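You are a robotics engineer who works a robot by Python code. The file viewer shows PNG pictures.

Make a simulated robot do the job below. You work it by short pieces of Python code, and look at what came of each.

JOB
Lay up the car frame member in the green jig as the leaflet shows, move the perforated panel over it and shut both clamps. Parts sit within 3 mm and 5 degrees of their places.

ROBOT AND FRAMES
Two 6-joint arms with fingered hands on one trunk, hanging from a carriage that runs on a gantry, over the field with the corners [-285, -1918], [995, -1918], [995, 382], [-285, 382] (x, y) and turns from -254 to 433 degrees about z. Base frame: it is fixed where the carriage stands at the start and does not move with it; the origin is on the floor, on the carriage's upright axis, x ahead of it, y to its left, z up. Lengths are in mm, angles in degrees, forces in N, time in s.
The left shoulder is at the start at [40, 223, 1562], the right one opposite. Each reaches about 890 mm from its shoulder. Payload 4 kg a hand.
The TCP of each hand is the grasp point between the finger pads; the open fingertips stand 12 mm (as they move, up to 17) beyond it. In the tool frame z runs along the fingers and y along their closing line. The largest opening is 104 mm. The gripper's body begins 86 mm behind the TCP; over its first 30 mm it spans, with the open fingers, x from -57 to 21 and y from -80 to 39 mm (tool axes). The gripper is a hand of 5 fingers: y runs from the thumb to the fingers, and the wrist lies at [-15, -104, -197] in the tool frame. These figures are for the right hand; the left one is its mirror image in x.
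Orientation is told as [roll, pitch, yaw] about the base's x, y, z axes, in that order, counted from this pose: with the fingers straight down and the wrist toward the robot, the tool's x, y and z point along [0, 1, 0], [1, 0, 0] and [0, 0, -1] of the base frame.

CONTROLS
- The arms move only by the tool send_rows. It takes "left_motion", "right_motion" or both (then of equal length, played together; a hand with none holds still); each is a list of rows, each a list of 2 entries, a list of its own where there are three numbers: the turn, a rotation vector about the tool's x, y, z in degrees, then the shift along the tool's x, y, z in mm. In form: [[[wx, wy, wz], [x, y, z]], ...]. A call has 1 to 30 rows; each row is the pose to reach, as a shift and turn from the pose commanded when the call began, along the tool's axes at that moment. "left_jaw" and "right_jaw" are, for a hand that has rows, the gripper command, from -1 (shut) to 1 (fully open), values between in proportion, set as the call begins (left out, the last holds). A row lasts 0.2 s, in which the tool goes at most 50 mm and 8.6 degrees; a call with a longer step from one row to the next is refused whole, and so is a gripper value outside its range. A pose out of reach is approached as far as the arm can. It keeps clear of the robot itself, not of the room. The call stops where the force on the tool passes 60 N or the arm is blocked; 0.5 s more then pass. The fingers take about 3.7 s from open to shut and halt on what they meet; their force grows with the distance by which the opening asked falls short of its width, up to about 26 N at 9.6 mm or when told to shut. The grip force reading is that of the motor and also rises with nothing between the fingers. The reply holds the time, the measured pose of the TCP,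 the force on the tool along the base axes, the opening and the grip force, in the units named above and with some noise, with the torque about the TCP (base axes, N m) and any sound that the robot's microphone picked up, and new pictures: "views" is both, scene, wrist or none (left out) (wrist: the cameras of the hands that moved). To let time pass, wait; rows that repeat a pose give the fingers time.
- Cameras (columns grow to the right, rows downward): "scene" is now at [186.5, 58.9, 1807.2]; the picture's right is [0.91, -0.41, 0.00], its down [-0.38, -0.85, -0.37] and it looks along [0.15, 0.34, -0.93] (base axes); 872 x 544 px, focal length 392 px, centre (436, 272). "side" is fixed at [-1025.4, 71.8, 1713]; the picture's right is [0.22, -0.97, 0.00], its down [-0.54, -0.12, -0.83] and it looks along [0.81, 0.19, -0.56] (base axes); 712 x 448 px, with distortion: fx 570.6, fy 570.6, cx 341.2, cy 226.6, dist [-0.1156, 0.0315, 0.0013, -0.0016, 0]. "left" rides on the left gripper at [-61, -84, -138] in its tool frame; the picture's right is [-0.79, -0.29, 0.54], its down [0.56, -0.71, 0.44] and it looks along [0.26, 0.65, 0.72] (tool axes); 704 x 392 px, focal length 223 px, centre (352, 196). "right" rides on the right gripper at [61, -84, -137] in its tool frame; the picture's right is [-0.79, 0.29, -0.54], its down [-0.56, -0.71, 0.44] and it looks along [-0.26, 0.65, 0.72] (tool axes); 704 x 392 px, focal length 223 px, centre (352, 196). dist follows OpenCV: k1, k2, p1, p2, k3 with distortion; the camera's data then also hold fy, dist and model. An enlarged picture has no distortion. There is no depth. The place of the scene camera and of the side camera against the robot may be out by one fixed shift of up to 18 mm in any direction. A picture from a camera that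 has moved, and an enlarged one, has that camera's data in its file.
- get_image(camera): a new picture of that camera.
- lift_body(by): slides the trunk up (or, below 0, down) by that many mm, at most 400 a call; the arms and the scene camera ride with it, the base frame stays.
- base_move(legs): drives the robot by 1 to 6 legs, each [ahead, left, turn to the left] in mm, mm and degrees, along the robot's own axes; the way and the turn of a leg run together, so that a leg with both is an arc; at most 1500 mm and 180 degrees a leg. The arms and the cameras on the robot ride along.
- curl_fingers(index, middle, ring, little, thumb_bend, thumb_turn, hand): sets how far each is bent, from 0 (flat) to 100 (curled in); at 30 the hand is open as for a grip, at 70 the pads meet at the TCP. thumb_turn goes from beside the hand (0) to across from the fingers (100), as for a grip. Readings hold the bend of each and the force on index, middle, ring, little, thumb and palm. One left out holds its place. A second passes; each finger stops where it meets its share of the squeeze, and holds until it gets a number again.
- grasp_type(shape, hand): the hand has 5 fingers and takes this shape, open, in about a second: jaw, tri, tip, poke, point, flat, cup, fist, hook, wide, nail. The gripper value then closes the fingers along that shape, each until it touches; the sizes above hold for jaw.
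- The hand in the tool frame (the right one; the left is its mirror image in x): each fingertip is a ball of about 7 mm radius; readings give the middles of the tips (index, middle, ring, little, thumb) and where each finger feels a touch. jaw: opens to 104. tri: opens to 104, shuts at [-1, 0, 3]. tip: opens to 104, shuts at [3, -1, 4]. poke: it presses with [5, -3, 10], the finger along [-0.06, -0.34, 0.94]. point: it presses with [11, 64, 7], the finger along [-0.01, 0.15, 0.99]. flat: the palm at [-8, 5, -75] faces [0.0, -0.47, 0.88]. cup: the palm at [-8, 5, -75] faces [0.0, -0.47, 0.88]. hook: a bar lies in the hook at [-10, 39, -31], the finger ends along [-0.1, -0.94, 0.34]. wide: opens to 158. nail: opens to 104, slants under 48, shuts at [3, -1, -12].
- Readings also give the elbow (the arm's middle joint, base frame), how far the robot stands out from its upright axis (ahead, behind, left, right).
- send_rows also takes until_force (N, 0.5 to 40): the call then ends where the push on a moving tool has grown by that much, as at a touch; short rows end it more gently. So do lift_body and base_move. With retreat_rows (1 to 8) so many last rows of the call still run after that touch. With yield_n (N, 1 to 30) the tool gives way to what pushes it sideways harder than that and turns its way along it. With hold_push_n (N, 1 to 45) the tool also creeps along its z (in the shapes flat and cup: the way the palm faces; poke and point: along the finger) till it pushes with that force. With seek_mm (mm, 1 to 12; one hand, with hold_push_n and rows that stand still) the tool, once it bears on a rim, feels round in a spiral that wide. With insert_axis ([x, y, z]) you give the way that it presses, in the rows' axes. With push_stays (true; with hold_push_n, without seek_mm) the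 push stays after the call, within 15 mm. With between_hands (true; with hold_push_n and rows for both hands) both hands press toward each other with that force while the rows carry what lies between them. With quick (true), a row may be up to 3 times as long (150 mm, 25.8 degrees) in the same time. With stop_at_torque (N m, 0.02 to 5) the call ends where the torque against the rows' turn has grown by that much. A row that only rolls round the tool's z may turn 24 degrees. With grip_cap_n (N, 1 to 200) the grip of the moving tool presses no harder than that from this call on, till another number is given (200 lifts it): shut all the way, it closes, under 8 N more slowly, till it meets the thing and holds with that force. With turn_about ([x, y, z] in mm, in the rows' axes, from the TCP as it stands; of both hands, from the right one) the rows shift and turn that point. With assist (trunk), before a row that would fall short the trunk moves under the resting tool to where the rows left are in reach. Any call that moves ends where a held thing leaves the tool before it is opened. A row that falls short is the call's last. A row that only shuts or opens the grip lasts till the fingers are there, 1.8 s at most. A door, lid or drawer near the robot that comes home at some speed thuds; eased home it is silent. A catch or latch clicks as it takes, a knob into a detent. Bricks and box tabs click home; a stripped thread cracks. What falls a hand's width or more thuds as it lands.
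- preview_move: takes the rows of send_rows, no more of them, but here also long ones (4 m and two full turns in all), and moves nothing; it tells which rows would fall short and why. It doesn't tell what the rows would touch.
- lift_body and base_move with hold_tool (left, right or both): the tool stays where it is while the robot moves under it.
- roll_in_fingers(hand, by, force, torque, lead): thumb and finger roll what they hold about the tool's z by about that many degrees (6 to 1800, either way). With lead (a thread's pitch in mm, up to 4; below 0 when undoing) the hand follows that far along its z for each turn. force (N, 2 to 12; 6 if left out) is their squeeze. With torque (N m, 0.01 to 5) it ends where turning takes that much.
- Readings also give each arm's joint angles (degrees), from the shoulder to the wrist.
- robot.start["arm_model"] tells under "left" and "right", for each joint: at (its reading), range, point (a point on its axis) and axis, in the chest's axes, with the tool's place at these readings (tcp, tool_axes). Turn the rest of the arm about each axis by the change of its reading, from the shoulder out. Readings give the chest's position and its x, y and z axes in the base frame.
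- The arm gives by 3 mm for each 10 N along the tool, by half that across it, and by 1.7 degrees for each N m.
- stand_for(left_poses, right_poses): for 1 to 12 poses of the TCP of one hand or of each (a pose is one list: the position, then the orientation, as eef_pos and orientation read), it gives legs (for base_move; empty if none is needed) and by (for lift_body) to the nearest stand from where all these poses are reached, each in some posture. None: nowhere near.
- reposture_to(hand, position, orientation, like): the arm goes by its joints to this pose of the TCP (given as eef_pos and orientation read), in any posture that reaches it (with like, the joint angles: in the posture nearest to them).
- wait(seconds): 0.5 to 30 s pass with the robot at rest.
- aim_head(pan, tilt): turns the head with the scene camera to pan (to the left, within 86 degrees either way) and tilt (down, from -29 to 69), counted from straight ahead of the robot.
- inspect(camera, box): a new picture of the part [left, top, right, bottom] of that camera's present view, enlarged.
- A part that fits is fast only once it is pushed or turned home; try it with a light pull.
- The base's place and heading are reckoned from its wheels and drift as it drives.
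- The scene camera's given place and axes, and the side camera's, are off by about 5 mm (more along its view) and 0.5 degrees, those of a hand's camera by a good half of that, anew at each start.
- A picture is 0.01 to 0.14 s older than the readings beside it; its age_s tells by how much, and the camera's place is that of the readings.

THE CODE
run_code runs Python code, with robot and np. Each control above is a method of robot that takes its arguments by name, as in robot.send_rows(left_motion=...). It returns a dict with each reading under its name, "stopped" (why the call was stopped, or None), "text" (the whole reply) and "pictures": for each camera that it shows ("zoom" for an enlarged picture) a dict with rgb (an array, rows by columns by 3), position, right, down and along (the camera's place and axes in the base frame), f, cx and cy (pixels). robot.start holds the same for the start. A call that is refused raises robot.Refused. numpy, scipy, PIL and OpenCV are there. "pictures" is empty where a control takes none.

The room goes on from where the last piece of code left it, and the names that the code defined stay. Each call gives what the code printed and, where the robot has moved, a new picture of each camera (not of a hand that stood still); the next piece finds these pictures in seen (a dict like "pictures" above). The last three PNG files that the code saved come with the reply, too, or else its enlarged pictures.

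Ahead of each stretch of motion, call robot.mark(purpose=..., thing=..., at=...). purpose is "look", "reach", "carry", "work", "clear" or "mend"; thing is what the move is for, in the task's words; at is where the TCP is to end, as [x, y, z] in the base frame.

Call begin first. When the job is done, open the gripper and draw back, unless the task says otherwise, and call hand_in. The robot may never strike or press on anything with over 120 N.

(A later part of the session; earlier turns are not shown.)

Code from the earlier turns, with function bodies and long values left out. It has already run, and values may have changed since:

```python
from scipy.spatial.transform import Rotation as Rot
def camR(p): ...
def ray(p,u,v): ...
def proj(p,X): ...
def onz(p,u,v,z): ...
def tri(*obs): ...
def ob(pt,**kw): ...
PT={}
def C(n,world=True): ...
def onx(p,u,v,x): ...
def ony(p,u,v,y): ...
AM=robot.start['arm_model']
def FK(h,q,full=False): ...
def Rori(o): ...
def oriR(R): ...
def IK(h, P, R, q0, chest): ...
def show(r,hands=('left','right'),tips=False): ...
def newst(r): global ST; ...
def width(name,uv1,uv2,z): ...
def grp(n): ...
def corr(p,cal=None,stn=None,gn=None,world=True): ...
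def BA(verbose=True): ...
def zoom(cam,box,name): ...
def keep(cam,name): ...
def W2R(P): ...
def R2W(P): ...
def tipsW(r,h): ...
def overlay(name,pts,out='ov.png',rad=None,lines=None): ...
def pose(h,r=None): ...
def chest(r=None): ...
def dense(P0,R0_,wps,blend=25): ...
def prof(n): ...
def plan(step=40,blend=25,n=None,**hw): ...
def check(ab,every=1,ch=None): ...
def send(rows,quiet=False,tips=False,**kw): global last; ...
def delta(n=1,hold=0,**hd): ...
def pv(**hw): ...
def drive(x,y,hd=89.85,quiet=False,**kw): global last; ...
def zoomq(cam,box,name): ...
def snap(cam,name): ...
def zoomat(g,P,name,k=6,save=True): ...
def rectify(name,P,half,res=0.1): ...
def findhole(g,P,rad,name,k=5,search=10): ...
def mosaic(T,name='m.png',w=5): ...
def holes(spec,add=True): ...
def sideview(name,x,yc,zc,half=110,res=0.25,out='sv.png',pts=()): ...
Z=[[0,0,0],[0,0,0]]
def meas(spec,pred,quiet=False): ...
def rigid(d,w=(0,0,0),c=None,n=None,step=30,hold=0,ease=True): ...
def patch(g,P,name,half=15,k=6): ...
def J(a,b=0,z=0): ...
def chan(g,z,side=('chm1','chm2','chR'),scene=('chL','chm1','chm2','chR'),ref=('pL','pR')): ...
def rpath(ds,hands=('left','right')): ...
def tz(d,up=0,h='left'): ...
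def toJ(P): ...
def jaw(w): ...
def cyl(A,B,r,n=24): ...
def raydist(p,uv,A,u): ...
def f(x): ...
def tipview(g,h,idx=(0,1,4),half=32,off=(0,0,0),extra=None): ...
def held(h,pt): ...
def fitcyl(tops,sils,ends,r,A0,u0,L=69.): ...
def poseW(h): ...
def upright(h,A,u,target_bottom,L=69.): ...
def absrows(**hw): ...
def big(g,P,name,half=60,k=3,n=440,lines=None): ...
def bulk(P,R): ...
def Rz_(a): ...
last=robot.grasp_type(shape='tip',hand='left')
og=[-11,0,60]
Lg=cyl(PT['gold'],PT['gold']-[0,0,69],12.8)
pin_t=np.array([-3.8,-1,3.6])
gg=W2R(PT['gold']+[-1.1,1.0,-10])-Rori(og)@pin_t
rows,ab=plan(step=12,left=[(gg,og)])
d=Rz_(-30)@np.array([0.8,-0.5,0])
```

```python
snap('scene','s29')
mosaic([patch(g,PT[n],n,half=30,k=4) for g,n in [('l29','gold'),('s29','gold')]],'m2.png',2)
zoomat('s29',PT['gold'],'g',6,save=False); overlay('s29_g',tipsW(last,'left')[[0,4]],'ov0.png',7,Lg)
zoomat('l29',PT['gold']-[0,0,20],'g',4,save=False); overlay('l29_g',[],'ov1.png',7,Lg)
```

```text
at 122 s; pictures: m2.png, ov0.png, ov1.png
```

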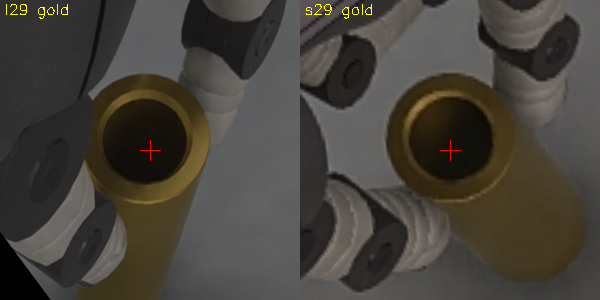

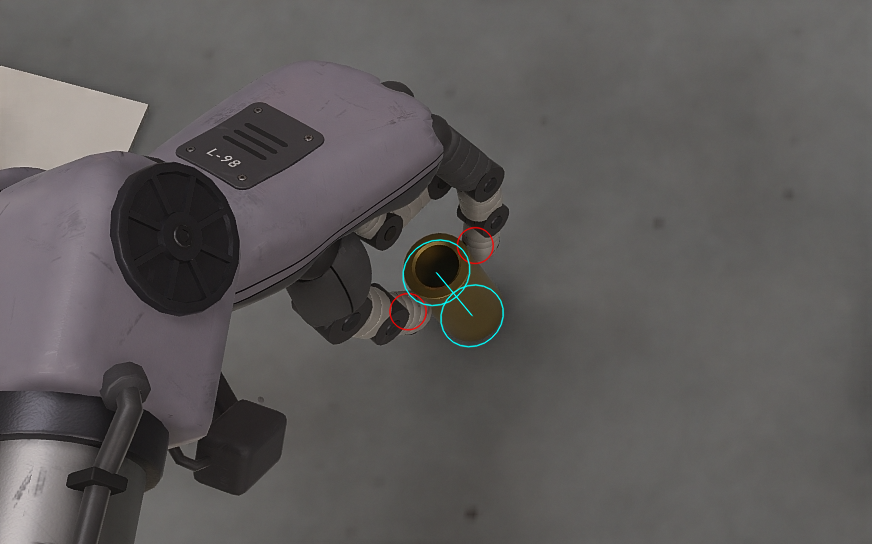

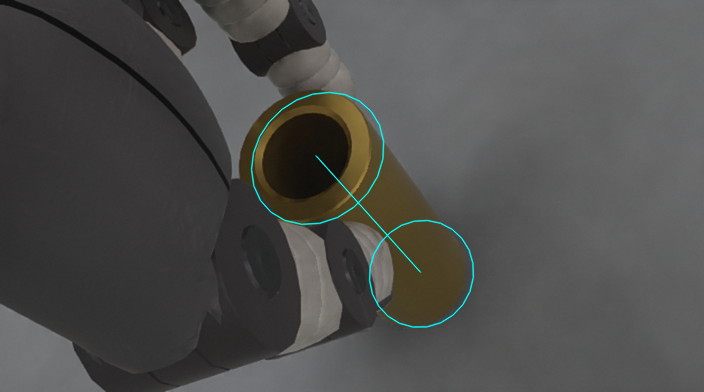

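```python
d=Rz_(-30)@np.array([-2.2,-0.8,0])
send(rpath([d*0,d*.5,d],['left']),left_jaw=jaw(30),tips=True)
send({'left_motion':[Z]},left_jaw=jaw(15),grip_cap_n=11,tips=True)
snap('left','l30');snap('scene','s30')
mosaic([patch(g,PT[n],n,half=30,k=4) for g,n in [('l30','gold'),('s30','gold')]],'m2.png',2)
print([(t-PT['gold'])@Rz_(-30) for t in tipsW(last,'left')[[0,4]]])
```

```text
t 123.7 stopped None base [638.7, 163.2, 90.2] chest [636.5, 163.6, 1524.3]
  left pos [425.9, 624.6, 882.3] ori [-10.8, 0.1, 60.0] F [0.1, -0.1, 0.8] M [-0.02, 0.0, -0.01] w 29.3 g 0.1
    ff [0.0, 0.0, 0.0, 0.1, 0.1, 0.0] bend [59.0, 93.0, 95.0, 96.0, 59.0, 100.0] q [5.7, 3.7, 0.0, 75.0, 35.7, -56.1, -39.9]
    tips [[-7.0, 21.1, 4.2], [10.4, -4.4, -47.8], [25.7, -7.9, -55.1], [42.0, -10.4, -61.2], [0.7, -23.1, 2.5]]
  * right_touch [[6.1, 1.6, 3.8], [-9.7, 0.0, 4.7], None, None, [0.3, -1.5, 2.7]]
  * left joints allow a turn about the tool's z of [60.0, -70.0]
t 125.0 stopped None base [638.7, 163.2, 90.2] chest [636.6, 163.5, 1524.3]
  left pos [426.1, 624.4, 882.2] ori [-10.9, 0.2, 60.0] F [-0.3, 0.3, 0.7] M [-0.02, 0.04, 0.01] w 21.2 g 4.7
    ff [6.2, 0.1, 0.0, 0.0, 6.4, 0.0] bend [63.0, 97.0, 99.0, 99.0, 62.0, 100.0] q [5.7, 3.7, 0.0, 75.0, 35.7, -56.1, -39.9]
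    tips [[-7.2, 15.8, 3.8], [9.8, -3.9, -53.1], [26.4, -7.7, -61.0], [41.7, -10.4, -65.2], [0.9, -18.4, 3.1]]
  * left_mean force [0.06, -0.08, 0.04]
  * left_touch [[-3.3, 12.9, 3.2], None, None, None, [0.2, -12.9, 2.8]]
  * right_mean force [0.05, 0.07, -0.9]
  * right_touch [[5.6, 1.9, 4.2], [-8.0, 0.3, 3.8], None, None, [0.3, -1.4, 3.2]]
  * left joints allow a turn about the tool's z of [60.0, -70.0]
[array([  0.76,  16.92, -11.5 ]), array([ -7.34, -17.28, -12.23])]
at 125 s; pictures: scene, side, m2.png
```

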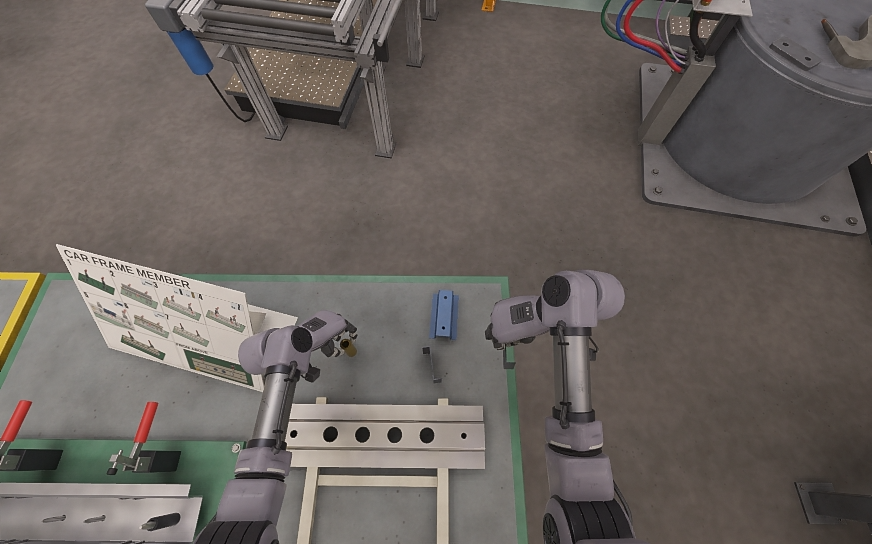

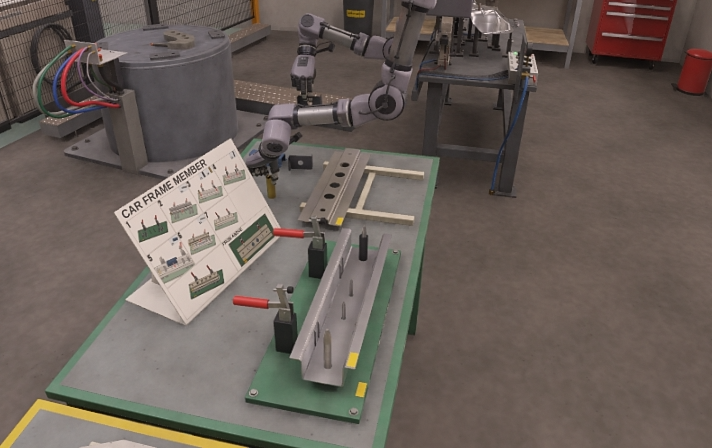

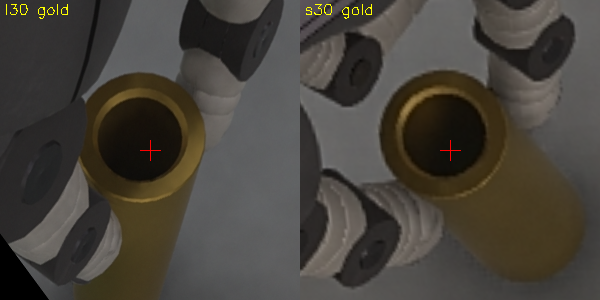

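```python
robot.mark(purpose='carry',thing='gold sleeve',at=W2R(J(-185,0,923)).tolist())
P,R=pose('left'); c=chest()
rows,ab=plan(step=30,blend=40,left=[(P+[0,0,70],None),([c[0]-168,c[1]+430,1080],None)]); check(ab,4)
t=robot.preview_move(**rows)['text'].split('\n')[0]; print(t); assert t.startswith('every')
send(rows,tips=True)
snap('left','l31');snap('right','r31');snap('scene','s31')
zoomat('l31',held('left',[0,0,10]),'g',4); zoomat('r31',held('left',[0,0,20]),'g',4)
```

```text
left 0 [426. 624. 893.] [  5.   4.   0.  78.  35. -58. -38.] 0.0
left 4 [441. 614. 997.] [  0.   2.   0. 102.  29. -74. -27.] 0.0
left 8 [ 469.  594. 1080.] [ -0.  -4.   0. 118.  22. -89. -22.] 0.0
every row is in reach
t 125.9 stopped stopped in row 3 (left hand): the held thing left the tool; the commanded pose is now the measured one base [638.7, 163.2, 90.2] chest [636.5, 163.5, 1524.3]
  left pos [428.8, 623.3, 939.2] ori [-10.8, 0.2, 59.9] F [-0.1, -0.1, -0.9] M [0.01, 0.02, 0.03] w 17.3 g 0.0
    ff [0.1, 0.1, 0.1, 0.1, 0.1, 0.0] bend [67.0, 94.0, 96.0, 97.0, 64.0, 100.0] q [2.7, 3.8, 0.0, 88.5, 32.3, -64.7, -32.9]
    tips [[-7.3, 12.0, 2.7], [10.2, -3.6, -47.6], [25.9, -7.4, -56.1], [42.2, -10.8, -63.1], [-0.4, -14.0, 2.3]]
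  * right_touch [[6.1, 2.5, 4.3], [-9.4, 0.3, 3.7], None, None, [-0.4, -0.5, 3.4]]
  * left joints allow a turn about the tool's z of [90.0, -50.0]
  * stopped in row 3 (left hand) the held thing left the tool; the commanded pose is now the measured one
at 126 s; pictures: scene, left, side, l31_g.png, r31_g.png
```

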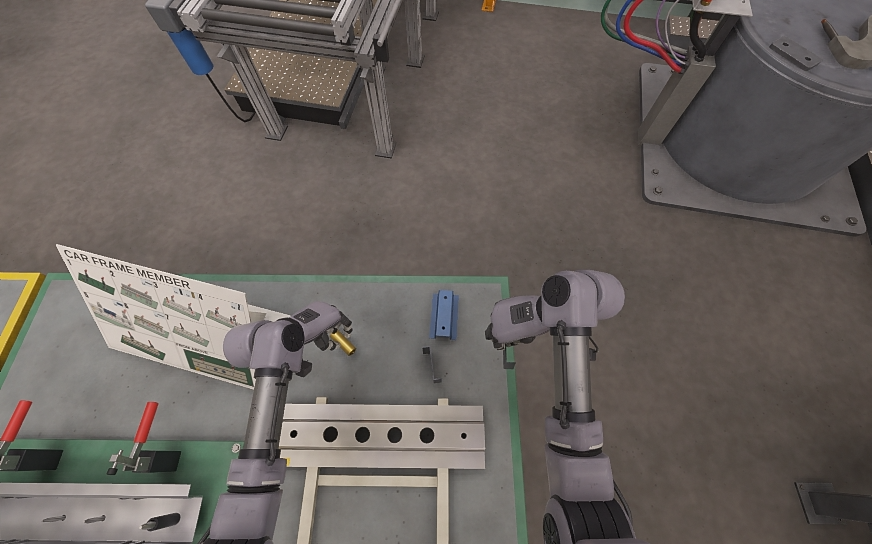

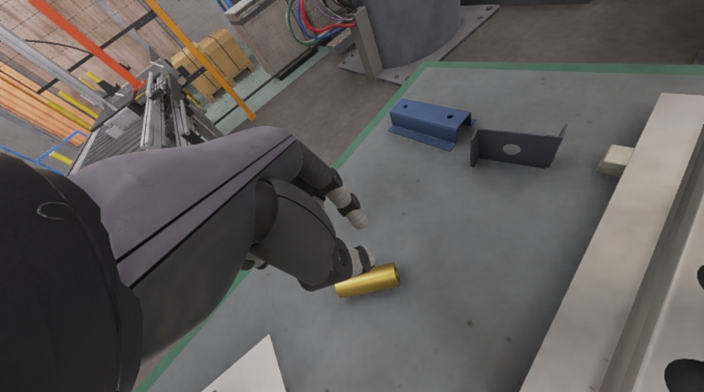

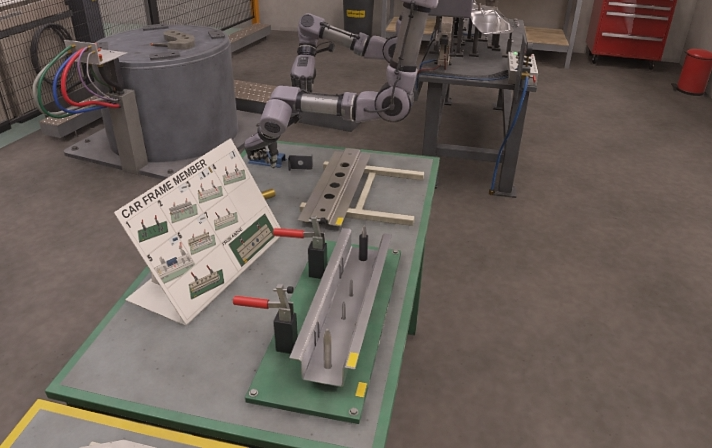

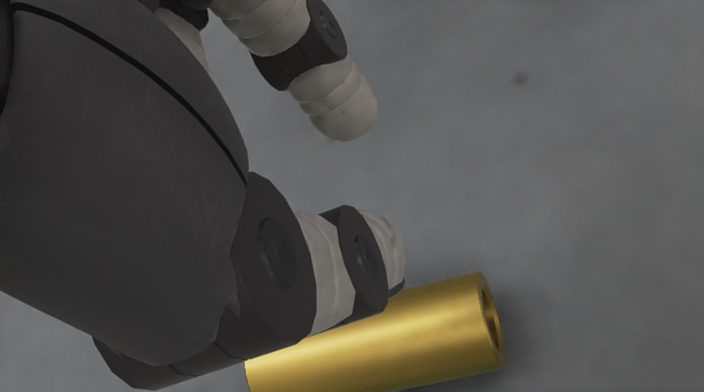

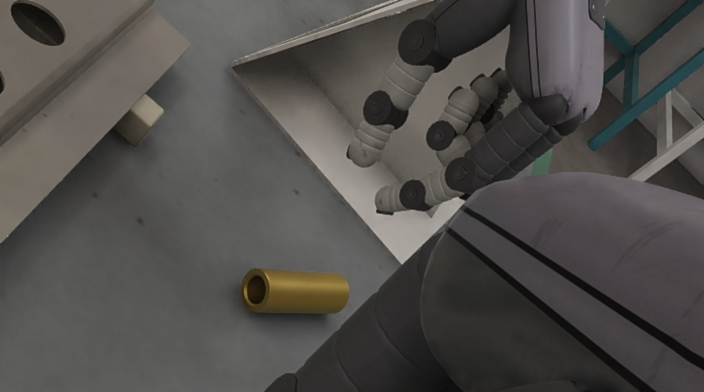

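```python
G1,e=tri((C('l31_g'),490,321),(C('r31_g'),255.5,290)); print(G1,e)
snap('side','d31')
Gc=np.array([G1[0]-22,G1[1]+25,835.2])
mosaic([big(g,Gc,'G',half=55,k=k) for g,k in(('s31',6),('l31',3),('d31',6))],'m.png',3)
```

```text
[433.39 619.81 832.93] [1.3, 1.3]
at 126 s; pictures: m.png
```

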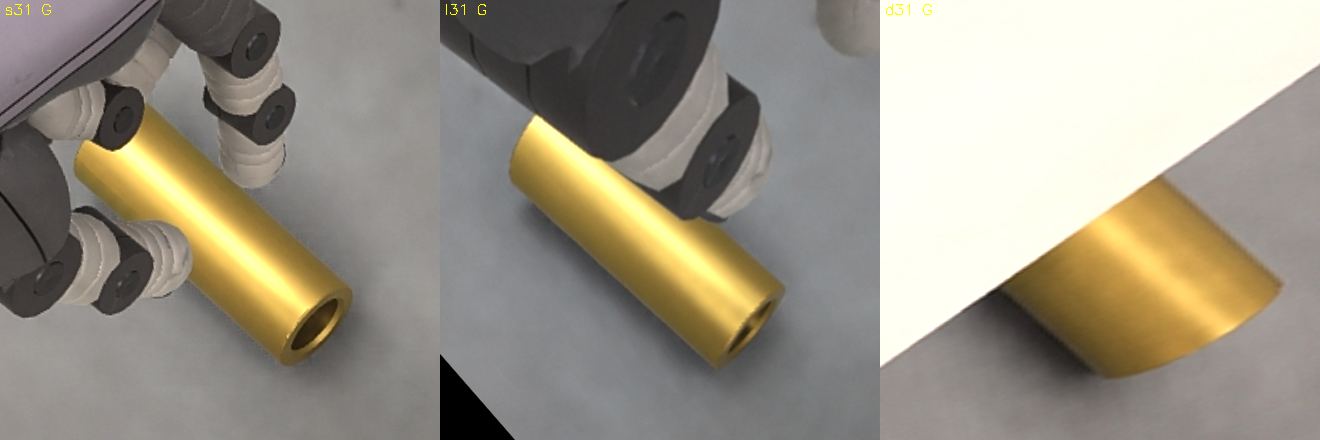

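```python
G1=np.array([435.1,618.1,835.2]); gu=np.array([np.cos(np.radians(137.7)),np.sin(np.radians(137.7)),0]); G2=G1+69*gu
def wristgeo(h,q,ch):
    m=AM[h]; R=np.eye(3); t=np.zeros(3)
    for i in range(5):
        a=np.array(m['axis'][i]); p=np.array(m['point'][i])
        if np.linalg.norm(a)<.5: continue
        Ri=Rot.from_rotvec(a/np.linalg.norm(a)*np.radians(q[i]-m['at'][i])).as_matrix(); t=R@(p-Ri@p)+t; R=R@Ri
    Z_=Rz_(ch[3]); return Z_@(R@np.array(m['point'][5])+t)+ch[:3],Z_@R@np.array(m['axis'][5])
W,a=wristgeo('left',last['left_joint angles'],chest()); print(W,a)
zoomat('s31',W,'w',4,save=False); overlay('s31_w',[],'ov0.png',lines=cyl(W+25*a,W-50*a,38))
zoomat('d31',W,'w',4,save=False); overlay('d31_w',[],'ov1.png',lines=cyl(W+25*a,W-50*a,38))
LF=np.array([np.array([275,666,1085.])+s*np.array([-403,106,0])+t*np.array([-38,-161,-262]) for s in np.linspace(0,1,81) for t in np.linspace(0,1,61)])
for ro in (0,5,8):
    o=[ro,0,47.7]; g=W2R(G1+27*gu)+[0,0,1]; q,e=IK('left',g,Rori(o),last['left_joint angles'],chest()); W,a=wristgeo('left',q,chest())
    S=np.vstack([cyl(W+s*a,W+(s+1)*a,38)[0] for s in np.linspace(-50,25,8)])
    print(ro,q.round(0),round(e,1),W,np.min(np.linalg.norm(S[:,None]-LF[None],axis=2)))
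```

```text
[ 331.98  558.97 1129.19] [ 0.88 -0.01  0.48]
0 [ 11.   3.   0.  61.  37. -48. -62.] 0.0 [ 334.28  569.11 1033.45] 28.6532544970678
5 [  9.   1.   0.  64.  32. -45. -62.] 0.0 [ 347.03  557.5  1034.02] 44.77660729744418
8 [  7.   0.   0.  65.  29. -42. -62.] 0.0 [ 354.69  550.53 1033.63] 54.36729752217604
at 126 s; pictures: ov0.png, ov1.png
```

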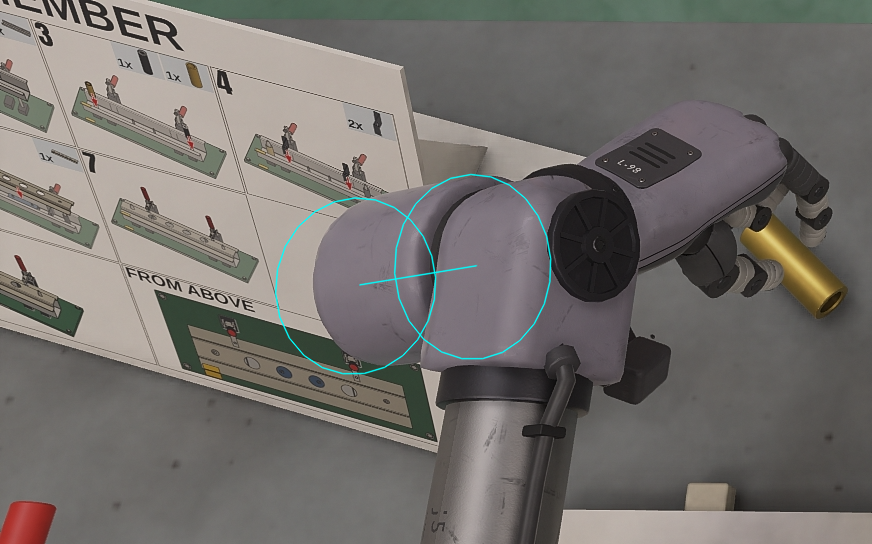

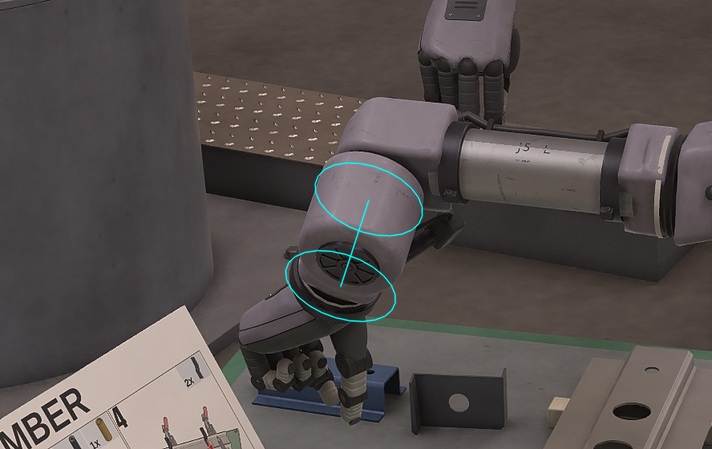

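```python
og=[3,0,47.7]; gg=W2R(G1+29*gu)+Rori(og)@np.array([0,1,0]); gg[2]=835.4
robot.mark(purpose='mend',thing='gold sleeve',at=gg.tolist())
last=robot.grasp_type(shape='tri',hand='left')
rows,ab=plan(n=9,left=[(gg+[0,0,60],og),(gg+[0,0,22],og)]); send(rows,left_jaw=jaw(40),tips=True)
snap('left','l32');snap('right','r32');snap('scene','s32')
Lg=cyl(G1,G2,12.8)
zoomat('l32',G1+25*gu,'g',3,save=False); overlay('l32_g',tipsW(last,'left')[[0,1,4]],'ov0.png',7,Lg)
zoomat('s32',G1+25*gu,'g',6,save=False); overlay('s32_g',tipsW(last,'left')[[0,1,4]],'ov1.png',7,Lg)
print([(t-G1)@Rz_(137.7) for t in tipsW(last,'left')[[0,1,4]]])
```

```text
t 129.5 stopped None base [638.7, 163.2, 90.2] chest [636.5, 163.6, 1524.3]
  left pos [415.4, 638.3, 856.9] ori [3.2, 0.0, 47.6] F [-0.1, -0.8, -0.2] M [0.02, 0.01, 0.02] w 40.0 g 0.1
    ff [0.0, 0.1, 0.0, 0.1, 0.1, 0.0] bend [55.0, 55.0, 95.0, 96.0, 54.0, 100.0] q [7.9, 2.1, 0.0, 68.3, 32.1, -49.8, -58.7]
    tips [[-8.1, 26.7, 4.4], [10.0, 26.9, 4.5], [25.3, -7.0, -56.1], [41.9, -10.2, -62.0], [-0.2, -28.5, 2.7]]
  * right_touch [[5.4, 0.9, 3.3], [-9.3, 0.4, 4.2], None, None, [0.2, -0.9, 3.6]]
  * left joints allow a turn about the tool's z of [60.0, -80.0]
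[array([ 20.74, -28.12,  16.85]), array([ 38.82, -28.35,  17.77]), array([28.64, 27.07, 18.99])]
at 130 s; pictures: scene, left, side, ov0.png, ov1.png
```

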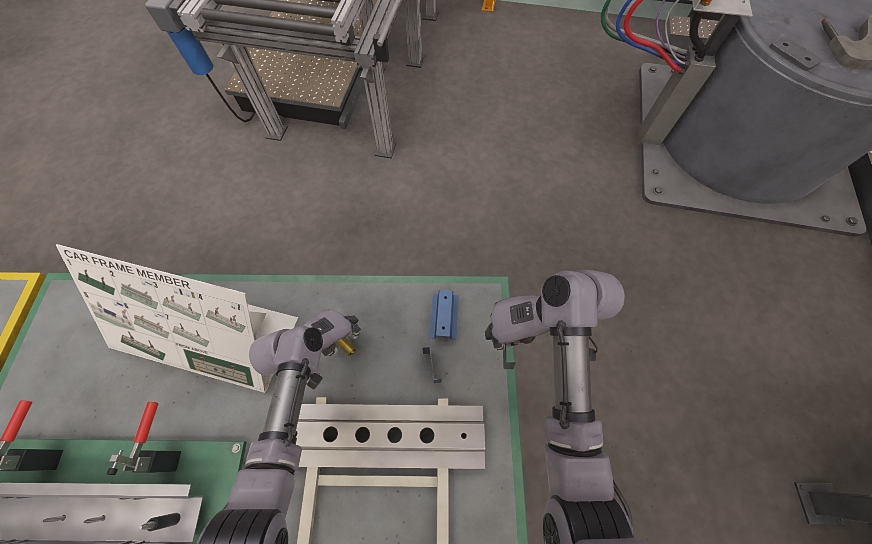

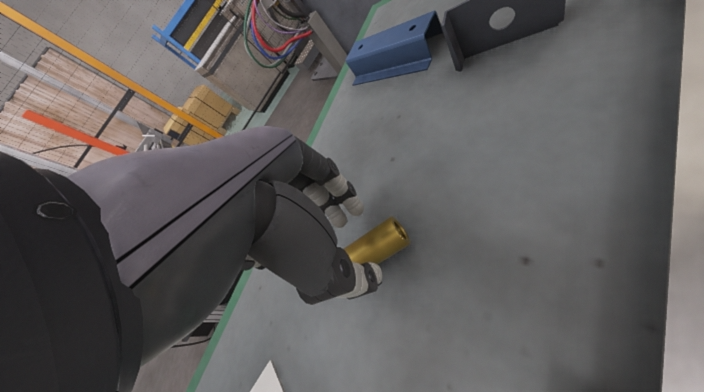

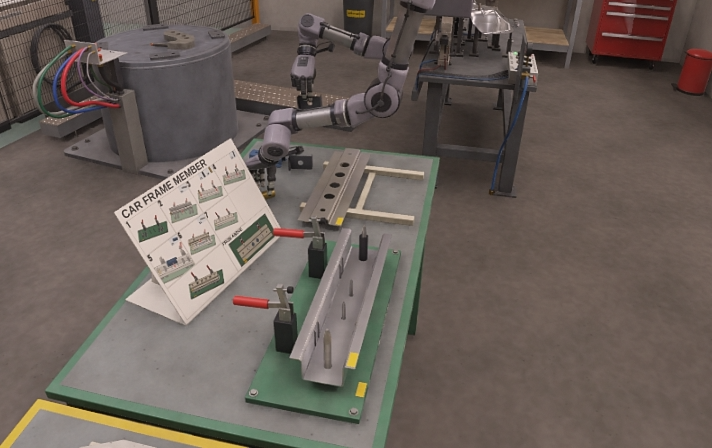

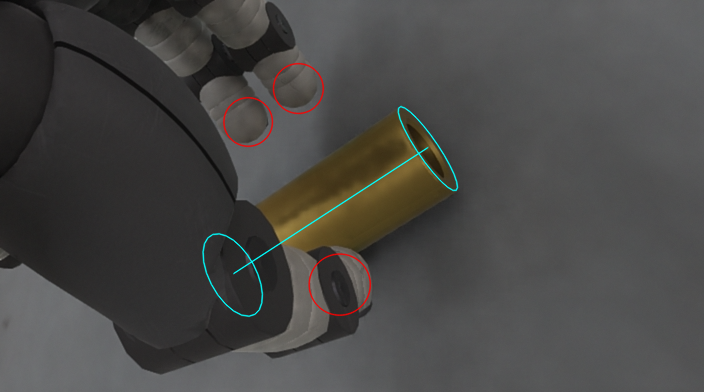

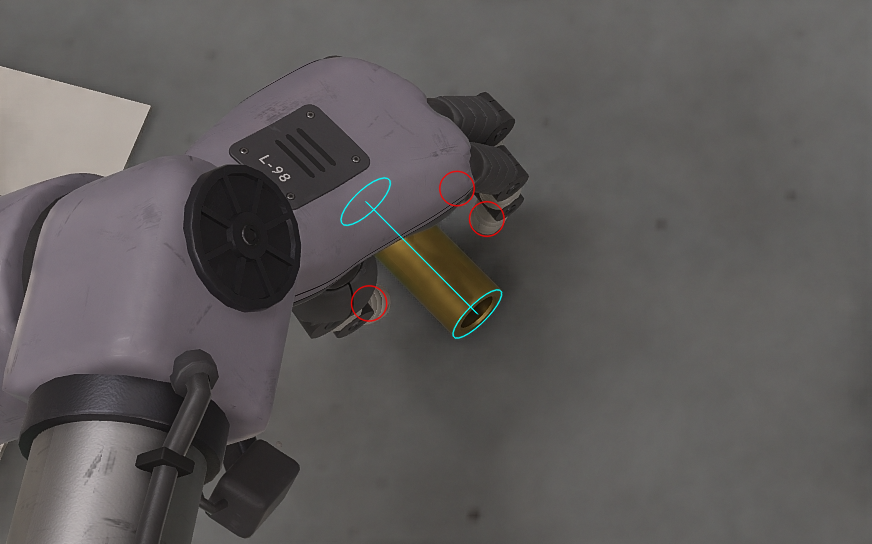

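```python
send(rpath([[0,0,-8],[0,0,-16],[0,0,-21.7]],['left']),until_force=4,tips=True)
print([(t-G1)@Rz_(137.7) for t in tipsW(last,'left')[[0,1,4]]])
send({'left_motion':[Z]},left_jaw=jaw(14),grip_cap_n=13,tips=True)
print([(t-G1)@Rz_(137.7) for t in tipsW(last,'left')[[0,1,4]]])
snap('left','l33');snap('right','r33');snap('side','d33')
zoomat('l33',G1+25*gu,'g',3,save=False); overlay('l33_g',tipsW(last,'left')[[0,1,4]],'ov0.png',7,Lg)
zoomat('r33',G1+25*gu,'g',6,save=False); overlay('r33_g',[],'ov1.png',7,Lg)
```

```text
t 130.9 stopped None base [638.7, 163.2, 90.2] chest [636.5, 163.6, 1524.3]
  left pos [413.5, 637.7, 835.3] ori [3.2, 0.0, 47.6] F [0.1, 0.5, 0.2] M [0.01, 0.02, 0.02] w 40.0 g 0.0
    ff [0.0, 0.0, 0.0, 0.1, 0.0, 0.0] bend [55.0, 55.0, 95.0, 96.0, 54.0, 100.0] q [9.8, 2.1, 0.0, 61.8, 34.4, -46.0, -62.1]
    tips [[-8.1, 26.7, 4.4], [10.0, 26.9, 4.5], [25.3, -7.0, -56.1], [41.9, -10.2, -62.0], [-0.2, -28.5, 2.7]]
  * right_touch [[5.6, 1.6, 5.1], [-9.0, 0.2, 4.1], None, None, [0.1, -1.1, 3.5]]
  * left joints allow a turn about the tool's z of [40.0, -40.0]
[array([ 21.74, -26.39,  -4.75]), array([ 39.82, -26.63,  -3.83]), array([29.65, 28.79, -2.61])]
t 132.2 stopped None base [638.7, 163.2, 90.2] chest [636.6, 163.5, 1524.2]
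  left pos [413.8, 638.0, 835.1] ori [3.1, -0.1, 47.6] F [0.0, 0.3, 0.0] M [0.0, -0.02, 0.01] w 20.0 g 12.7
    ff [5.6, 6.0, 0.0, 0.0, 11.7, 0.0] bend [62.0, 62.0, 98.0, 99.0, 62.0, 100.0] q [9.9, 2.1, 0.0, 61.6, 34.5, -46.0, -62.2]
    tips [[-7.1, 16.6, 4.3], [9.5, 16.9, 3.7], [26.2, -6.9, -60.5], [42.2, -9.0, -65.1], [0.0, -19.2, 3.0]]
  * left_mean force [0.08, -0.21, 0.22]
  * left_touch [[-6.7, 11.8, 2.8], [10.6, 11.9, 2.6], None, None, [-0.1, -13.7, 3.3]]
  * right_mean force [-0.05, 0.33, -0.98]
  * right_touch [[5.1, 2.2, 4.1], [-8.7, 0.2, 4.0], None, None, [-0.3, -1.5, 3.1]]
  * left joints allow a turn about the tool's z of [40.0, -40.0]
[array([ 22.73, -16.73,  -4.75]), array([ 39.27, -17.06,  -3.25]), array([29.82, 19.06, -3.13])]
at 132 s; pictures: scene, left, side, ov0.png, ov1.png
```

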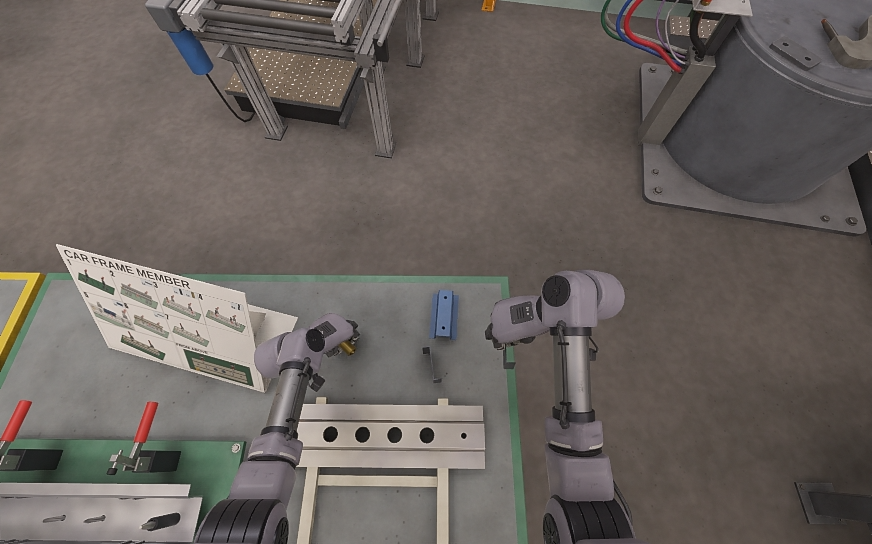

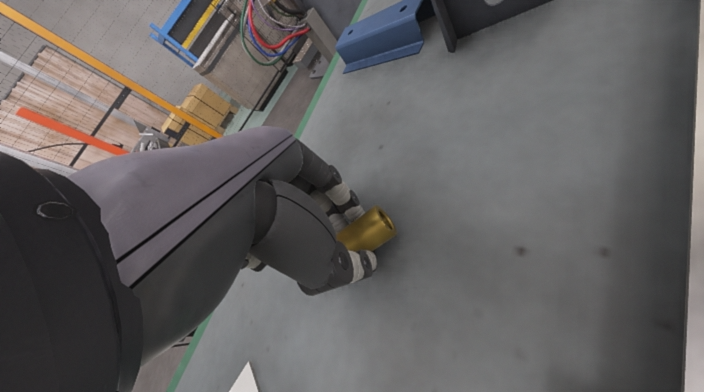

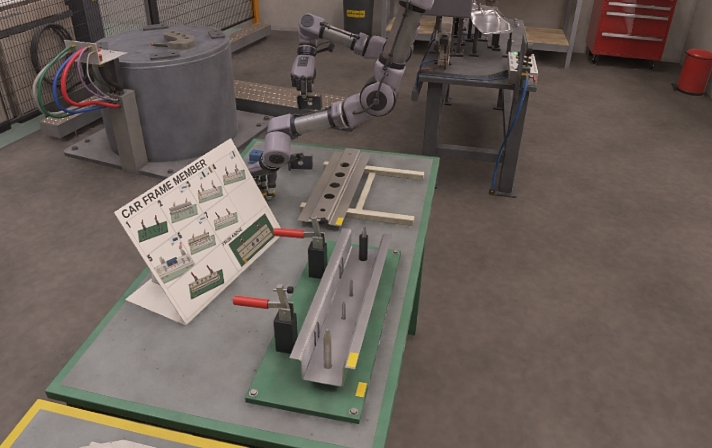

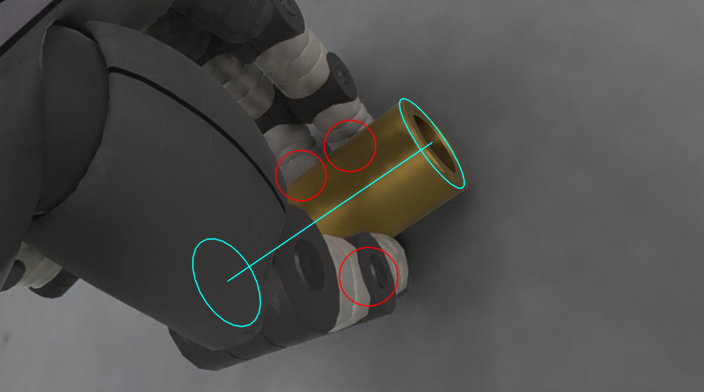

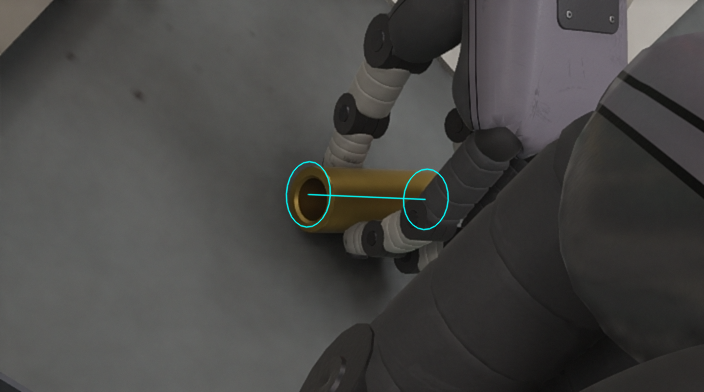

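```python
Pw,Rw=poseW('left'); gtop_t=Rw.T@(G1-Pw); gax_t=Rw.T@gu; gtop_t[1]=-1; print(gtop_t,gax_t)
robot.mark(purpose='carry',thing='gold sleeve',at=W2R(J(-185,0,925)).tolist())
P,R=pose('left'); c=chest()
rows,ab=plan(step=30,blend=40,left=[(P+[3,-3,60],None),([c[0]-168,c[1]+430,1040],[-8,0,60])]); check(ab,4)
t=robot.preview_move(**rows)['text'].split('\n')[0]; print(t); assert t.startswith('every')
send(rows,tips=True)
snap('left','l34');snap('right','r34')
Lg=cyl(held('left',gtop_t),held('left',gtop_t+69*gax_t),12.8)
zoomat('l34',held('left',[0,0,0]),'g',3,save=False); overlay('l34_g',[],'ov0.png',7,Lg)
zoomat('r34',held('left',[0,0,0]),'g',4,save=False); overlay('r34_g',[],'ov1.png',7,Lg)
```

```text
[-29.57  -1.    -1.7 ] [ 1.   -0.    0.05]
left 0 [414. 637. 847.] [  9.   2.   0.  66.  33. -48. -60.] 0.0
left 4 [438. 618. 954.] [  0.  -0.   0.  95.  25. -66. -41.] 0.0
left 8 [ 469.  594. 1040.] [ -3.  -6.   0. 113.  19. -81. -27.] 0.0
every row is in reach
t 134.5 stopped None base [638.7, 163.2, 90.2] chest [636.5, 163.5, 1524.2]
  left pos [469.1, 593.6, 1039.3] ori [-7.8, 0.2, 60.1] F [0.0, -0.3, -1.3] M [-0.02, 0.01, 0.0] w 19.7 g 12.9
    ff [6.2, 5.7, 0.0, 0.0, 11.8, 0.0] bend [63.0, 63.0, 100.0, 100.0, 62.0, 100.0] q [-2.5, -6.0, 0.0, 112.5, 18.4, -81.3, -27.4]
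    tips [[-7.3, 16.3, 3.8], [9.5, 16.9, 3.7], [27.4, -5.3, -65.2], [42.7, -8.2, -69.8], [0.0, -19.2, 3.0]]
  * left_touch [[-8.4, 12.0, 2.8], [10.1, 12.1, 3.6], None, None, [0.4, -14.5, 4.5]]
  * right_touch [[5.0, 1.8, 3.5], [-10.4, 0.5, 3.6], None, None, [-1.1, -1.7, 2.6]]
  * left joints allow a turn about the tool's z of [70.0, -10.0]
at 134 s; pictures: scene, left, side, ov0.png, ov1.png
```

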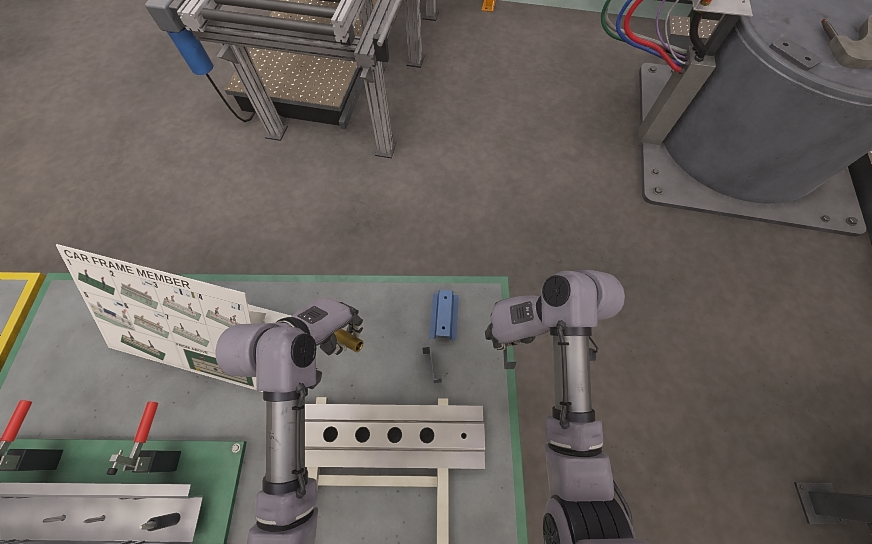

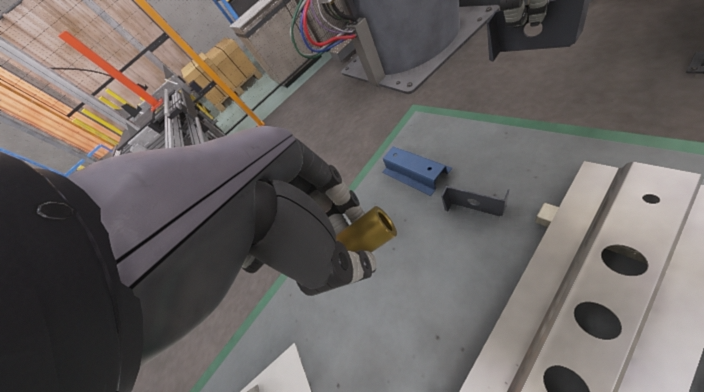

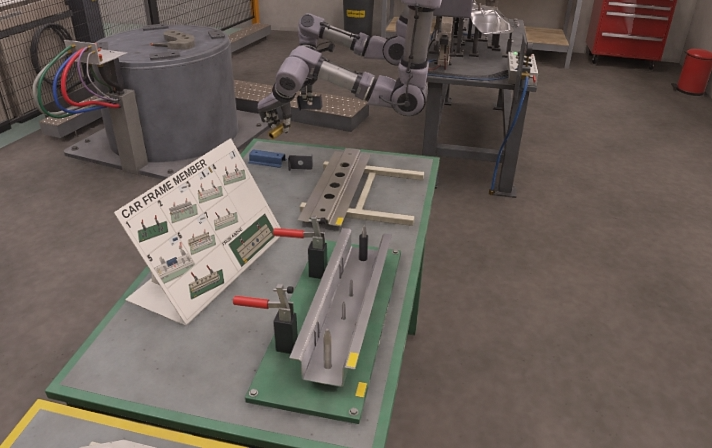

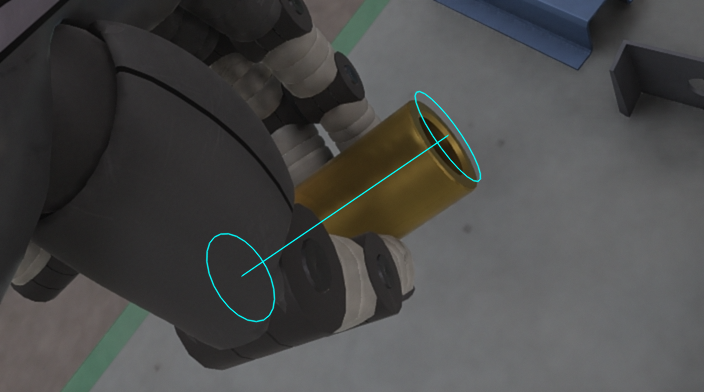

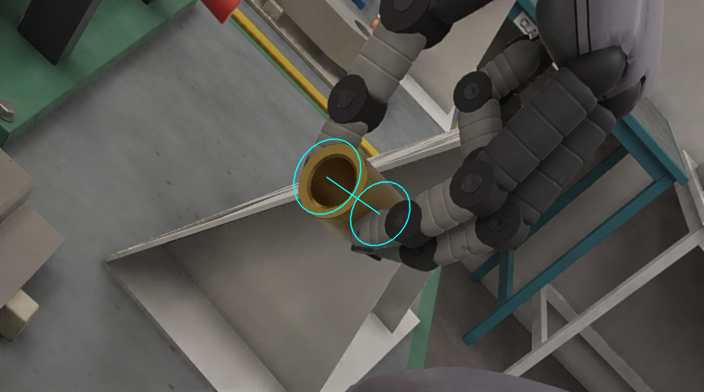

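```python
drive(-86,-158,hd=90,quiet=True); show(last,tips=True)
assert last['stopped'] is None and last['left_finger forces'][4]>5
gbot_t=gtop_t+69*gax_t
op=[-87,0,80]; Rp=Rori(op); print(Rp@gax_t)
pp=W2R(J(-185,0,972+45))-Rp@gbot_t; print(pp)
rows,ab=plan(step=42,left=[(pp,op)]); check(ab,4); t=robot.preview_move(**rows)['text'].split('\n')[0]; print(t)
c=chest(); print(IK('left',pp-[0,0,130],Rp,[5,20,0,70,100,-55,-20],c-[0,0,45,0]))
assert t.startswith('every')
send(rows,tips=True)
```

```text
t 138.8 stopped None base [-77.7, -164.0, 91.1] chest [-75.4, -163.5, 1524.6]
  left pos [-248.2, 264.4, 1039.7] ori [-7.8, 0.2, 60.9] F [0.6, -0.5, -1.4] M [0.04, 0.0, 0.02] w 19.8 g 13.2
    ff [5.5, 6.1, 0.0, 0.0, 11.4, 0.0] bend [63.0, 63.0, 100.0, 100.0, 61.0, 100.0] q [-2.5, -5.9, 0.0, 112.5, 18.5, -81.4, -27.4]
    tips [[-6.4, 17.2, 4.2], [9.5, 16.9, 3.7], [27.4, -3.9, -66.1], [43.0, -7.1, -71.2], [0.0, -19.2, 3.0]]
  right pos [56.0, 270.1, 1020.9] ori [0.1, -0.2, -175.3] F [0.3, -0.4, -0.1] M [0.0, 0.03, 0.06] w 0.0 g 13.9
    ff [7.5, 6.2, 0.0, 0.0, 13.8, 0.0] bend [70.0, 71.0, 100.0, 100.0, 70.0, 100.0] q [11.5, -4.6, 0.0, 95.4, 34.1, -106.1, -82.6]
    tips [[6.3, 5.9, 4.1], [-10.0, 4.3, 3.5], [-27.4, -3.6, -66.6], [-43.2, -6.5, -70.9], [-0.3, -6.0, 3.1]]
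  * left_touch [[-6.6, 11.8, 2.9], [9.8, 12.3, 2.5], None, None, [0.6, -14.5, 4.1]]
  * right_touch [[6.2, 0.6, 3.4], [-9.3, 0.1, 4.4], None, None, [-0.1, -0.7, 3.3]]
[ 0. -0. -1.]
[-248.59  272.37 1056.38]
left 0 [-248.  265. 1040.] [ -2.  -4.   0. 112.  22. -81. -25.] 0.0
left 4 [-248.  267. 1046.] [ -1.  12.   0. 105.  57. -74.  -9.] 0.0
left 8 [-248.  270. 1052.] [  1.  20.   0.  90.  90. -67. -10.] 0.0
left 12 [-249.  272. 1056.] [  4.  20.   0.  73. 112. -70. -14.] 0.0
every row is in reach
(array([ 25.84,  15.49,   0.  ,  20.92, 111.04, -83.09, -42.72]), 1.1059044497705584)
t 142.0 stopped None base [-78.0, -164.2, 91.1] chest [-75.7, -163.7, 1524.6]
  left pos [-250.5, 272.4, 1056.0] ori [-87.0, 0.2, 80.0] F [-0.1, 0.1, -2.3] M [0.01, -0.01, -0.02] w 19.9 g 13.1
    ff [5.4, 6.0, 0.1, 0.0, 12.1, 0.0] bend [63.0, 63.0, 100.0, 100.0, 61.0, 100.0] q [4.2, 20.3, 0.0, 72.8, 112.4, -69.9, -13.5]
    tips [[-6.4, 17.2, 4.2], [9.5, 16.9, 3.7], [27.4, -3.9, -66.1], [43.0, -7.1, -71.2], [0.0, -19.2, 3.0]]
  * left_touch [[-7.3, 11.5, 3.0], [10.4, 12.6, 1.9], None, None, [0.2, -14.6, 2.8]]
  * right_touch [[6.0, 2.1, 3.3], [-9.0, 0.0, 4.2], None, None, [-0.2, -1.3, 3.3]]
  * left joints allow a turn about the tool's z of [30.0, -100.0]
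at 142 s; pictures: scene, right, left, side
```

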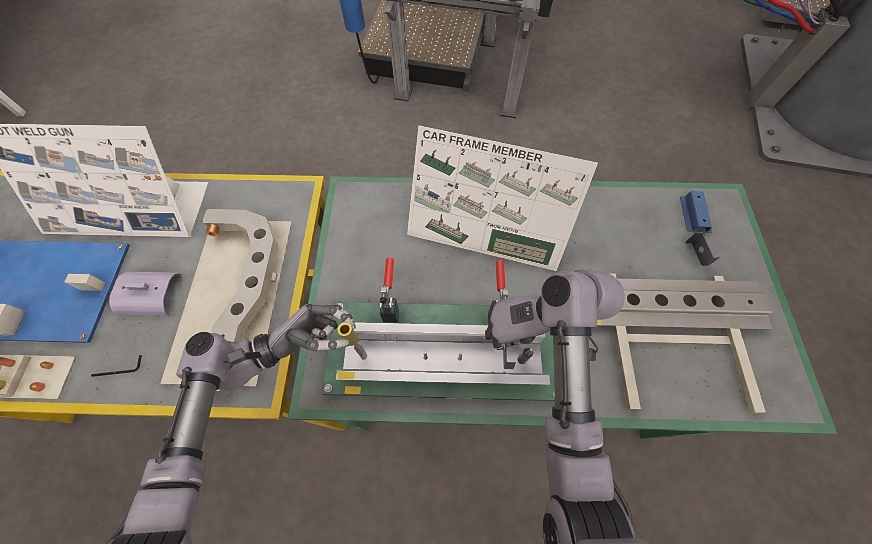

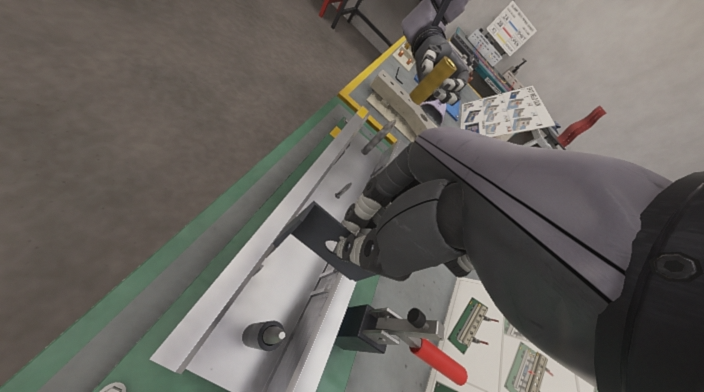

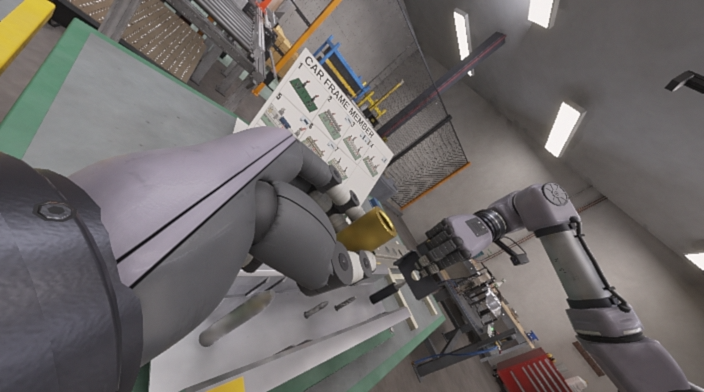

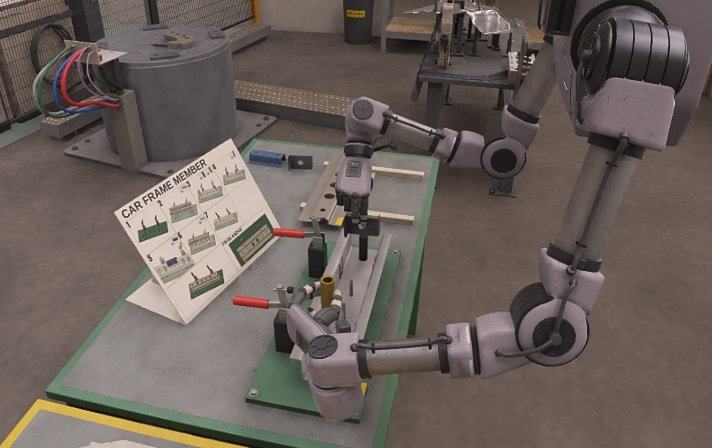

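```python
last=robot.lift_body(by=-47); show(last)
snap('scene','s35');snap('right','r35');snap('left','l35');snap('side','d35')
A_,B_=held('left',gtop_t),held('left',gbot_t); print(toJ(A_),toJ(B_))
L=cyl(A_,B_,12.8)+[np.array([J(-185,0,962.8),J(-185,0,863)])]
for i,(g,k) in enumerate((('s35',6),('r35',4),('d35',6))):
    zoomat(g,(A_+B_)/2-[0,0,25],'b',k,save=False); overlay(g+'_b',[],f'ov{i}.png',7,L)
```

```text
t 143.2 stopped None base [-78.0, -164.1, 91.1] chest [-75.4, -164.3, 1478.1]
  left pos [-249.2, 271.9, 1009.1] ori [-86.9, 0.2, 80.0] F [-0.1, 0.5, -1.1] M [-0.01, 0.01, -0.03] w 20.6 g 12.7
    ff [6.4, 5.5, 0.1, 0.1, 12.1, 0.0] bend [63.0, 63.0, 100.0, 100.0, 61.0, 100.0] q [4.1, 20.3, 0.0, 72.9, 112.3, -69.9, -13.4]
  right pos [56.1, 268.5, 974.5] ori [0.1, -0.2, -175.3] F [0.2, 0.3, -0.7] M [-0.01, -0.01, 0.02] w 0.0 g 13.8
    ff [7.9, 6.3, 0.1, 0.0, 14.0, 0.1] bend [70.0, 71.0, 100.0, 100.0, 70.0, 100.0] q [11.5, -4.7, 0.0, 95.3, 34.1, -106.0, -82.7]
  * left_touch [[-7.2, 11.8, 2.6], [9.9, 11.6, 2.2], None, None, [0.0, -13.7, 3.3]]
  * right_touch [[5.9, 1.8, 4.0], [-9.5, 0.4, 4.3], None, None, [-0.3, -1.6, 2.7]]
[-185.63   -0.21 1038.72] [-185.7    -0.59  969.72]
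at 143 s; pictures: scene, right, left, side, ov0.png, ov1.png, ov2.png
```

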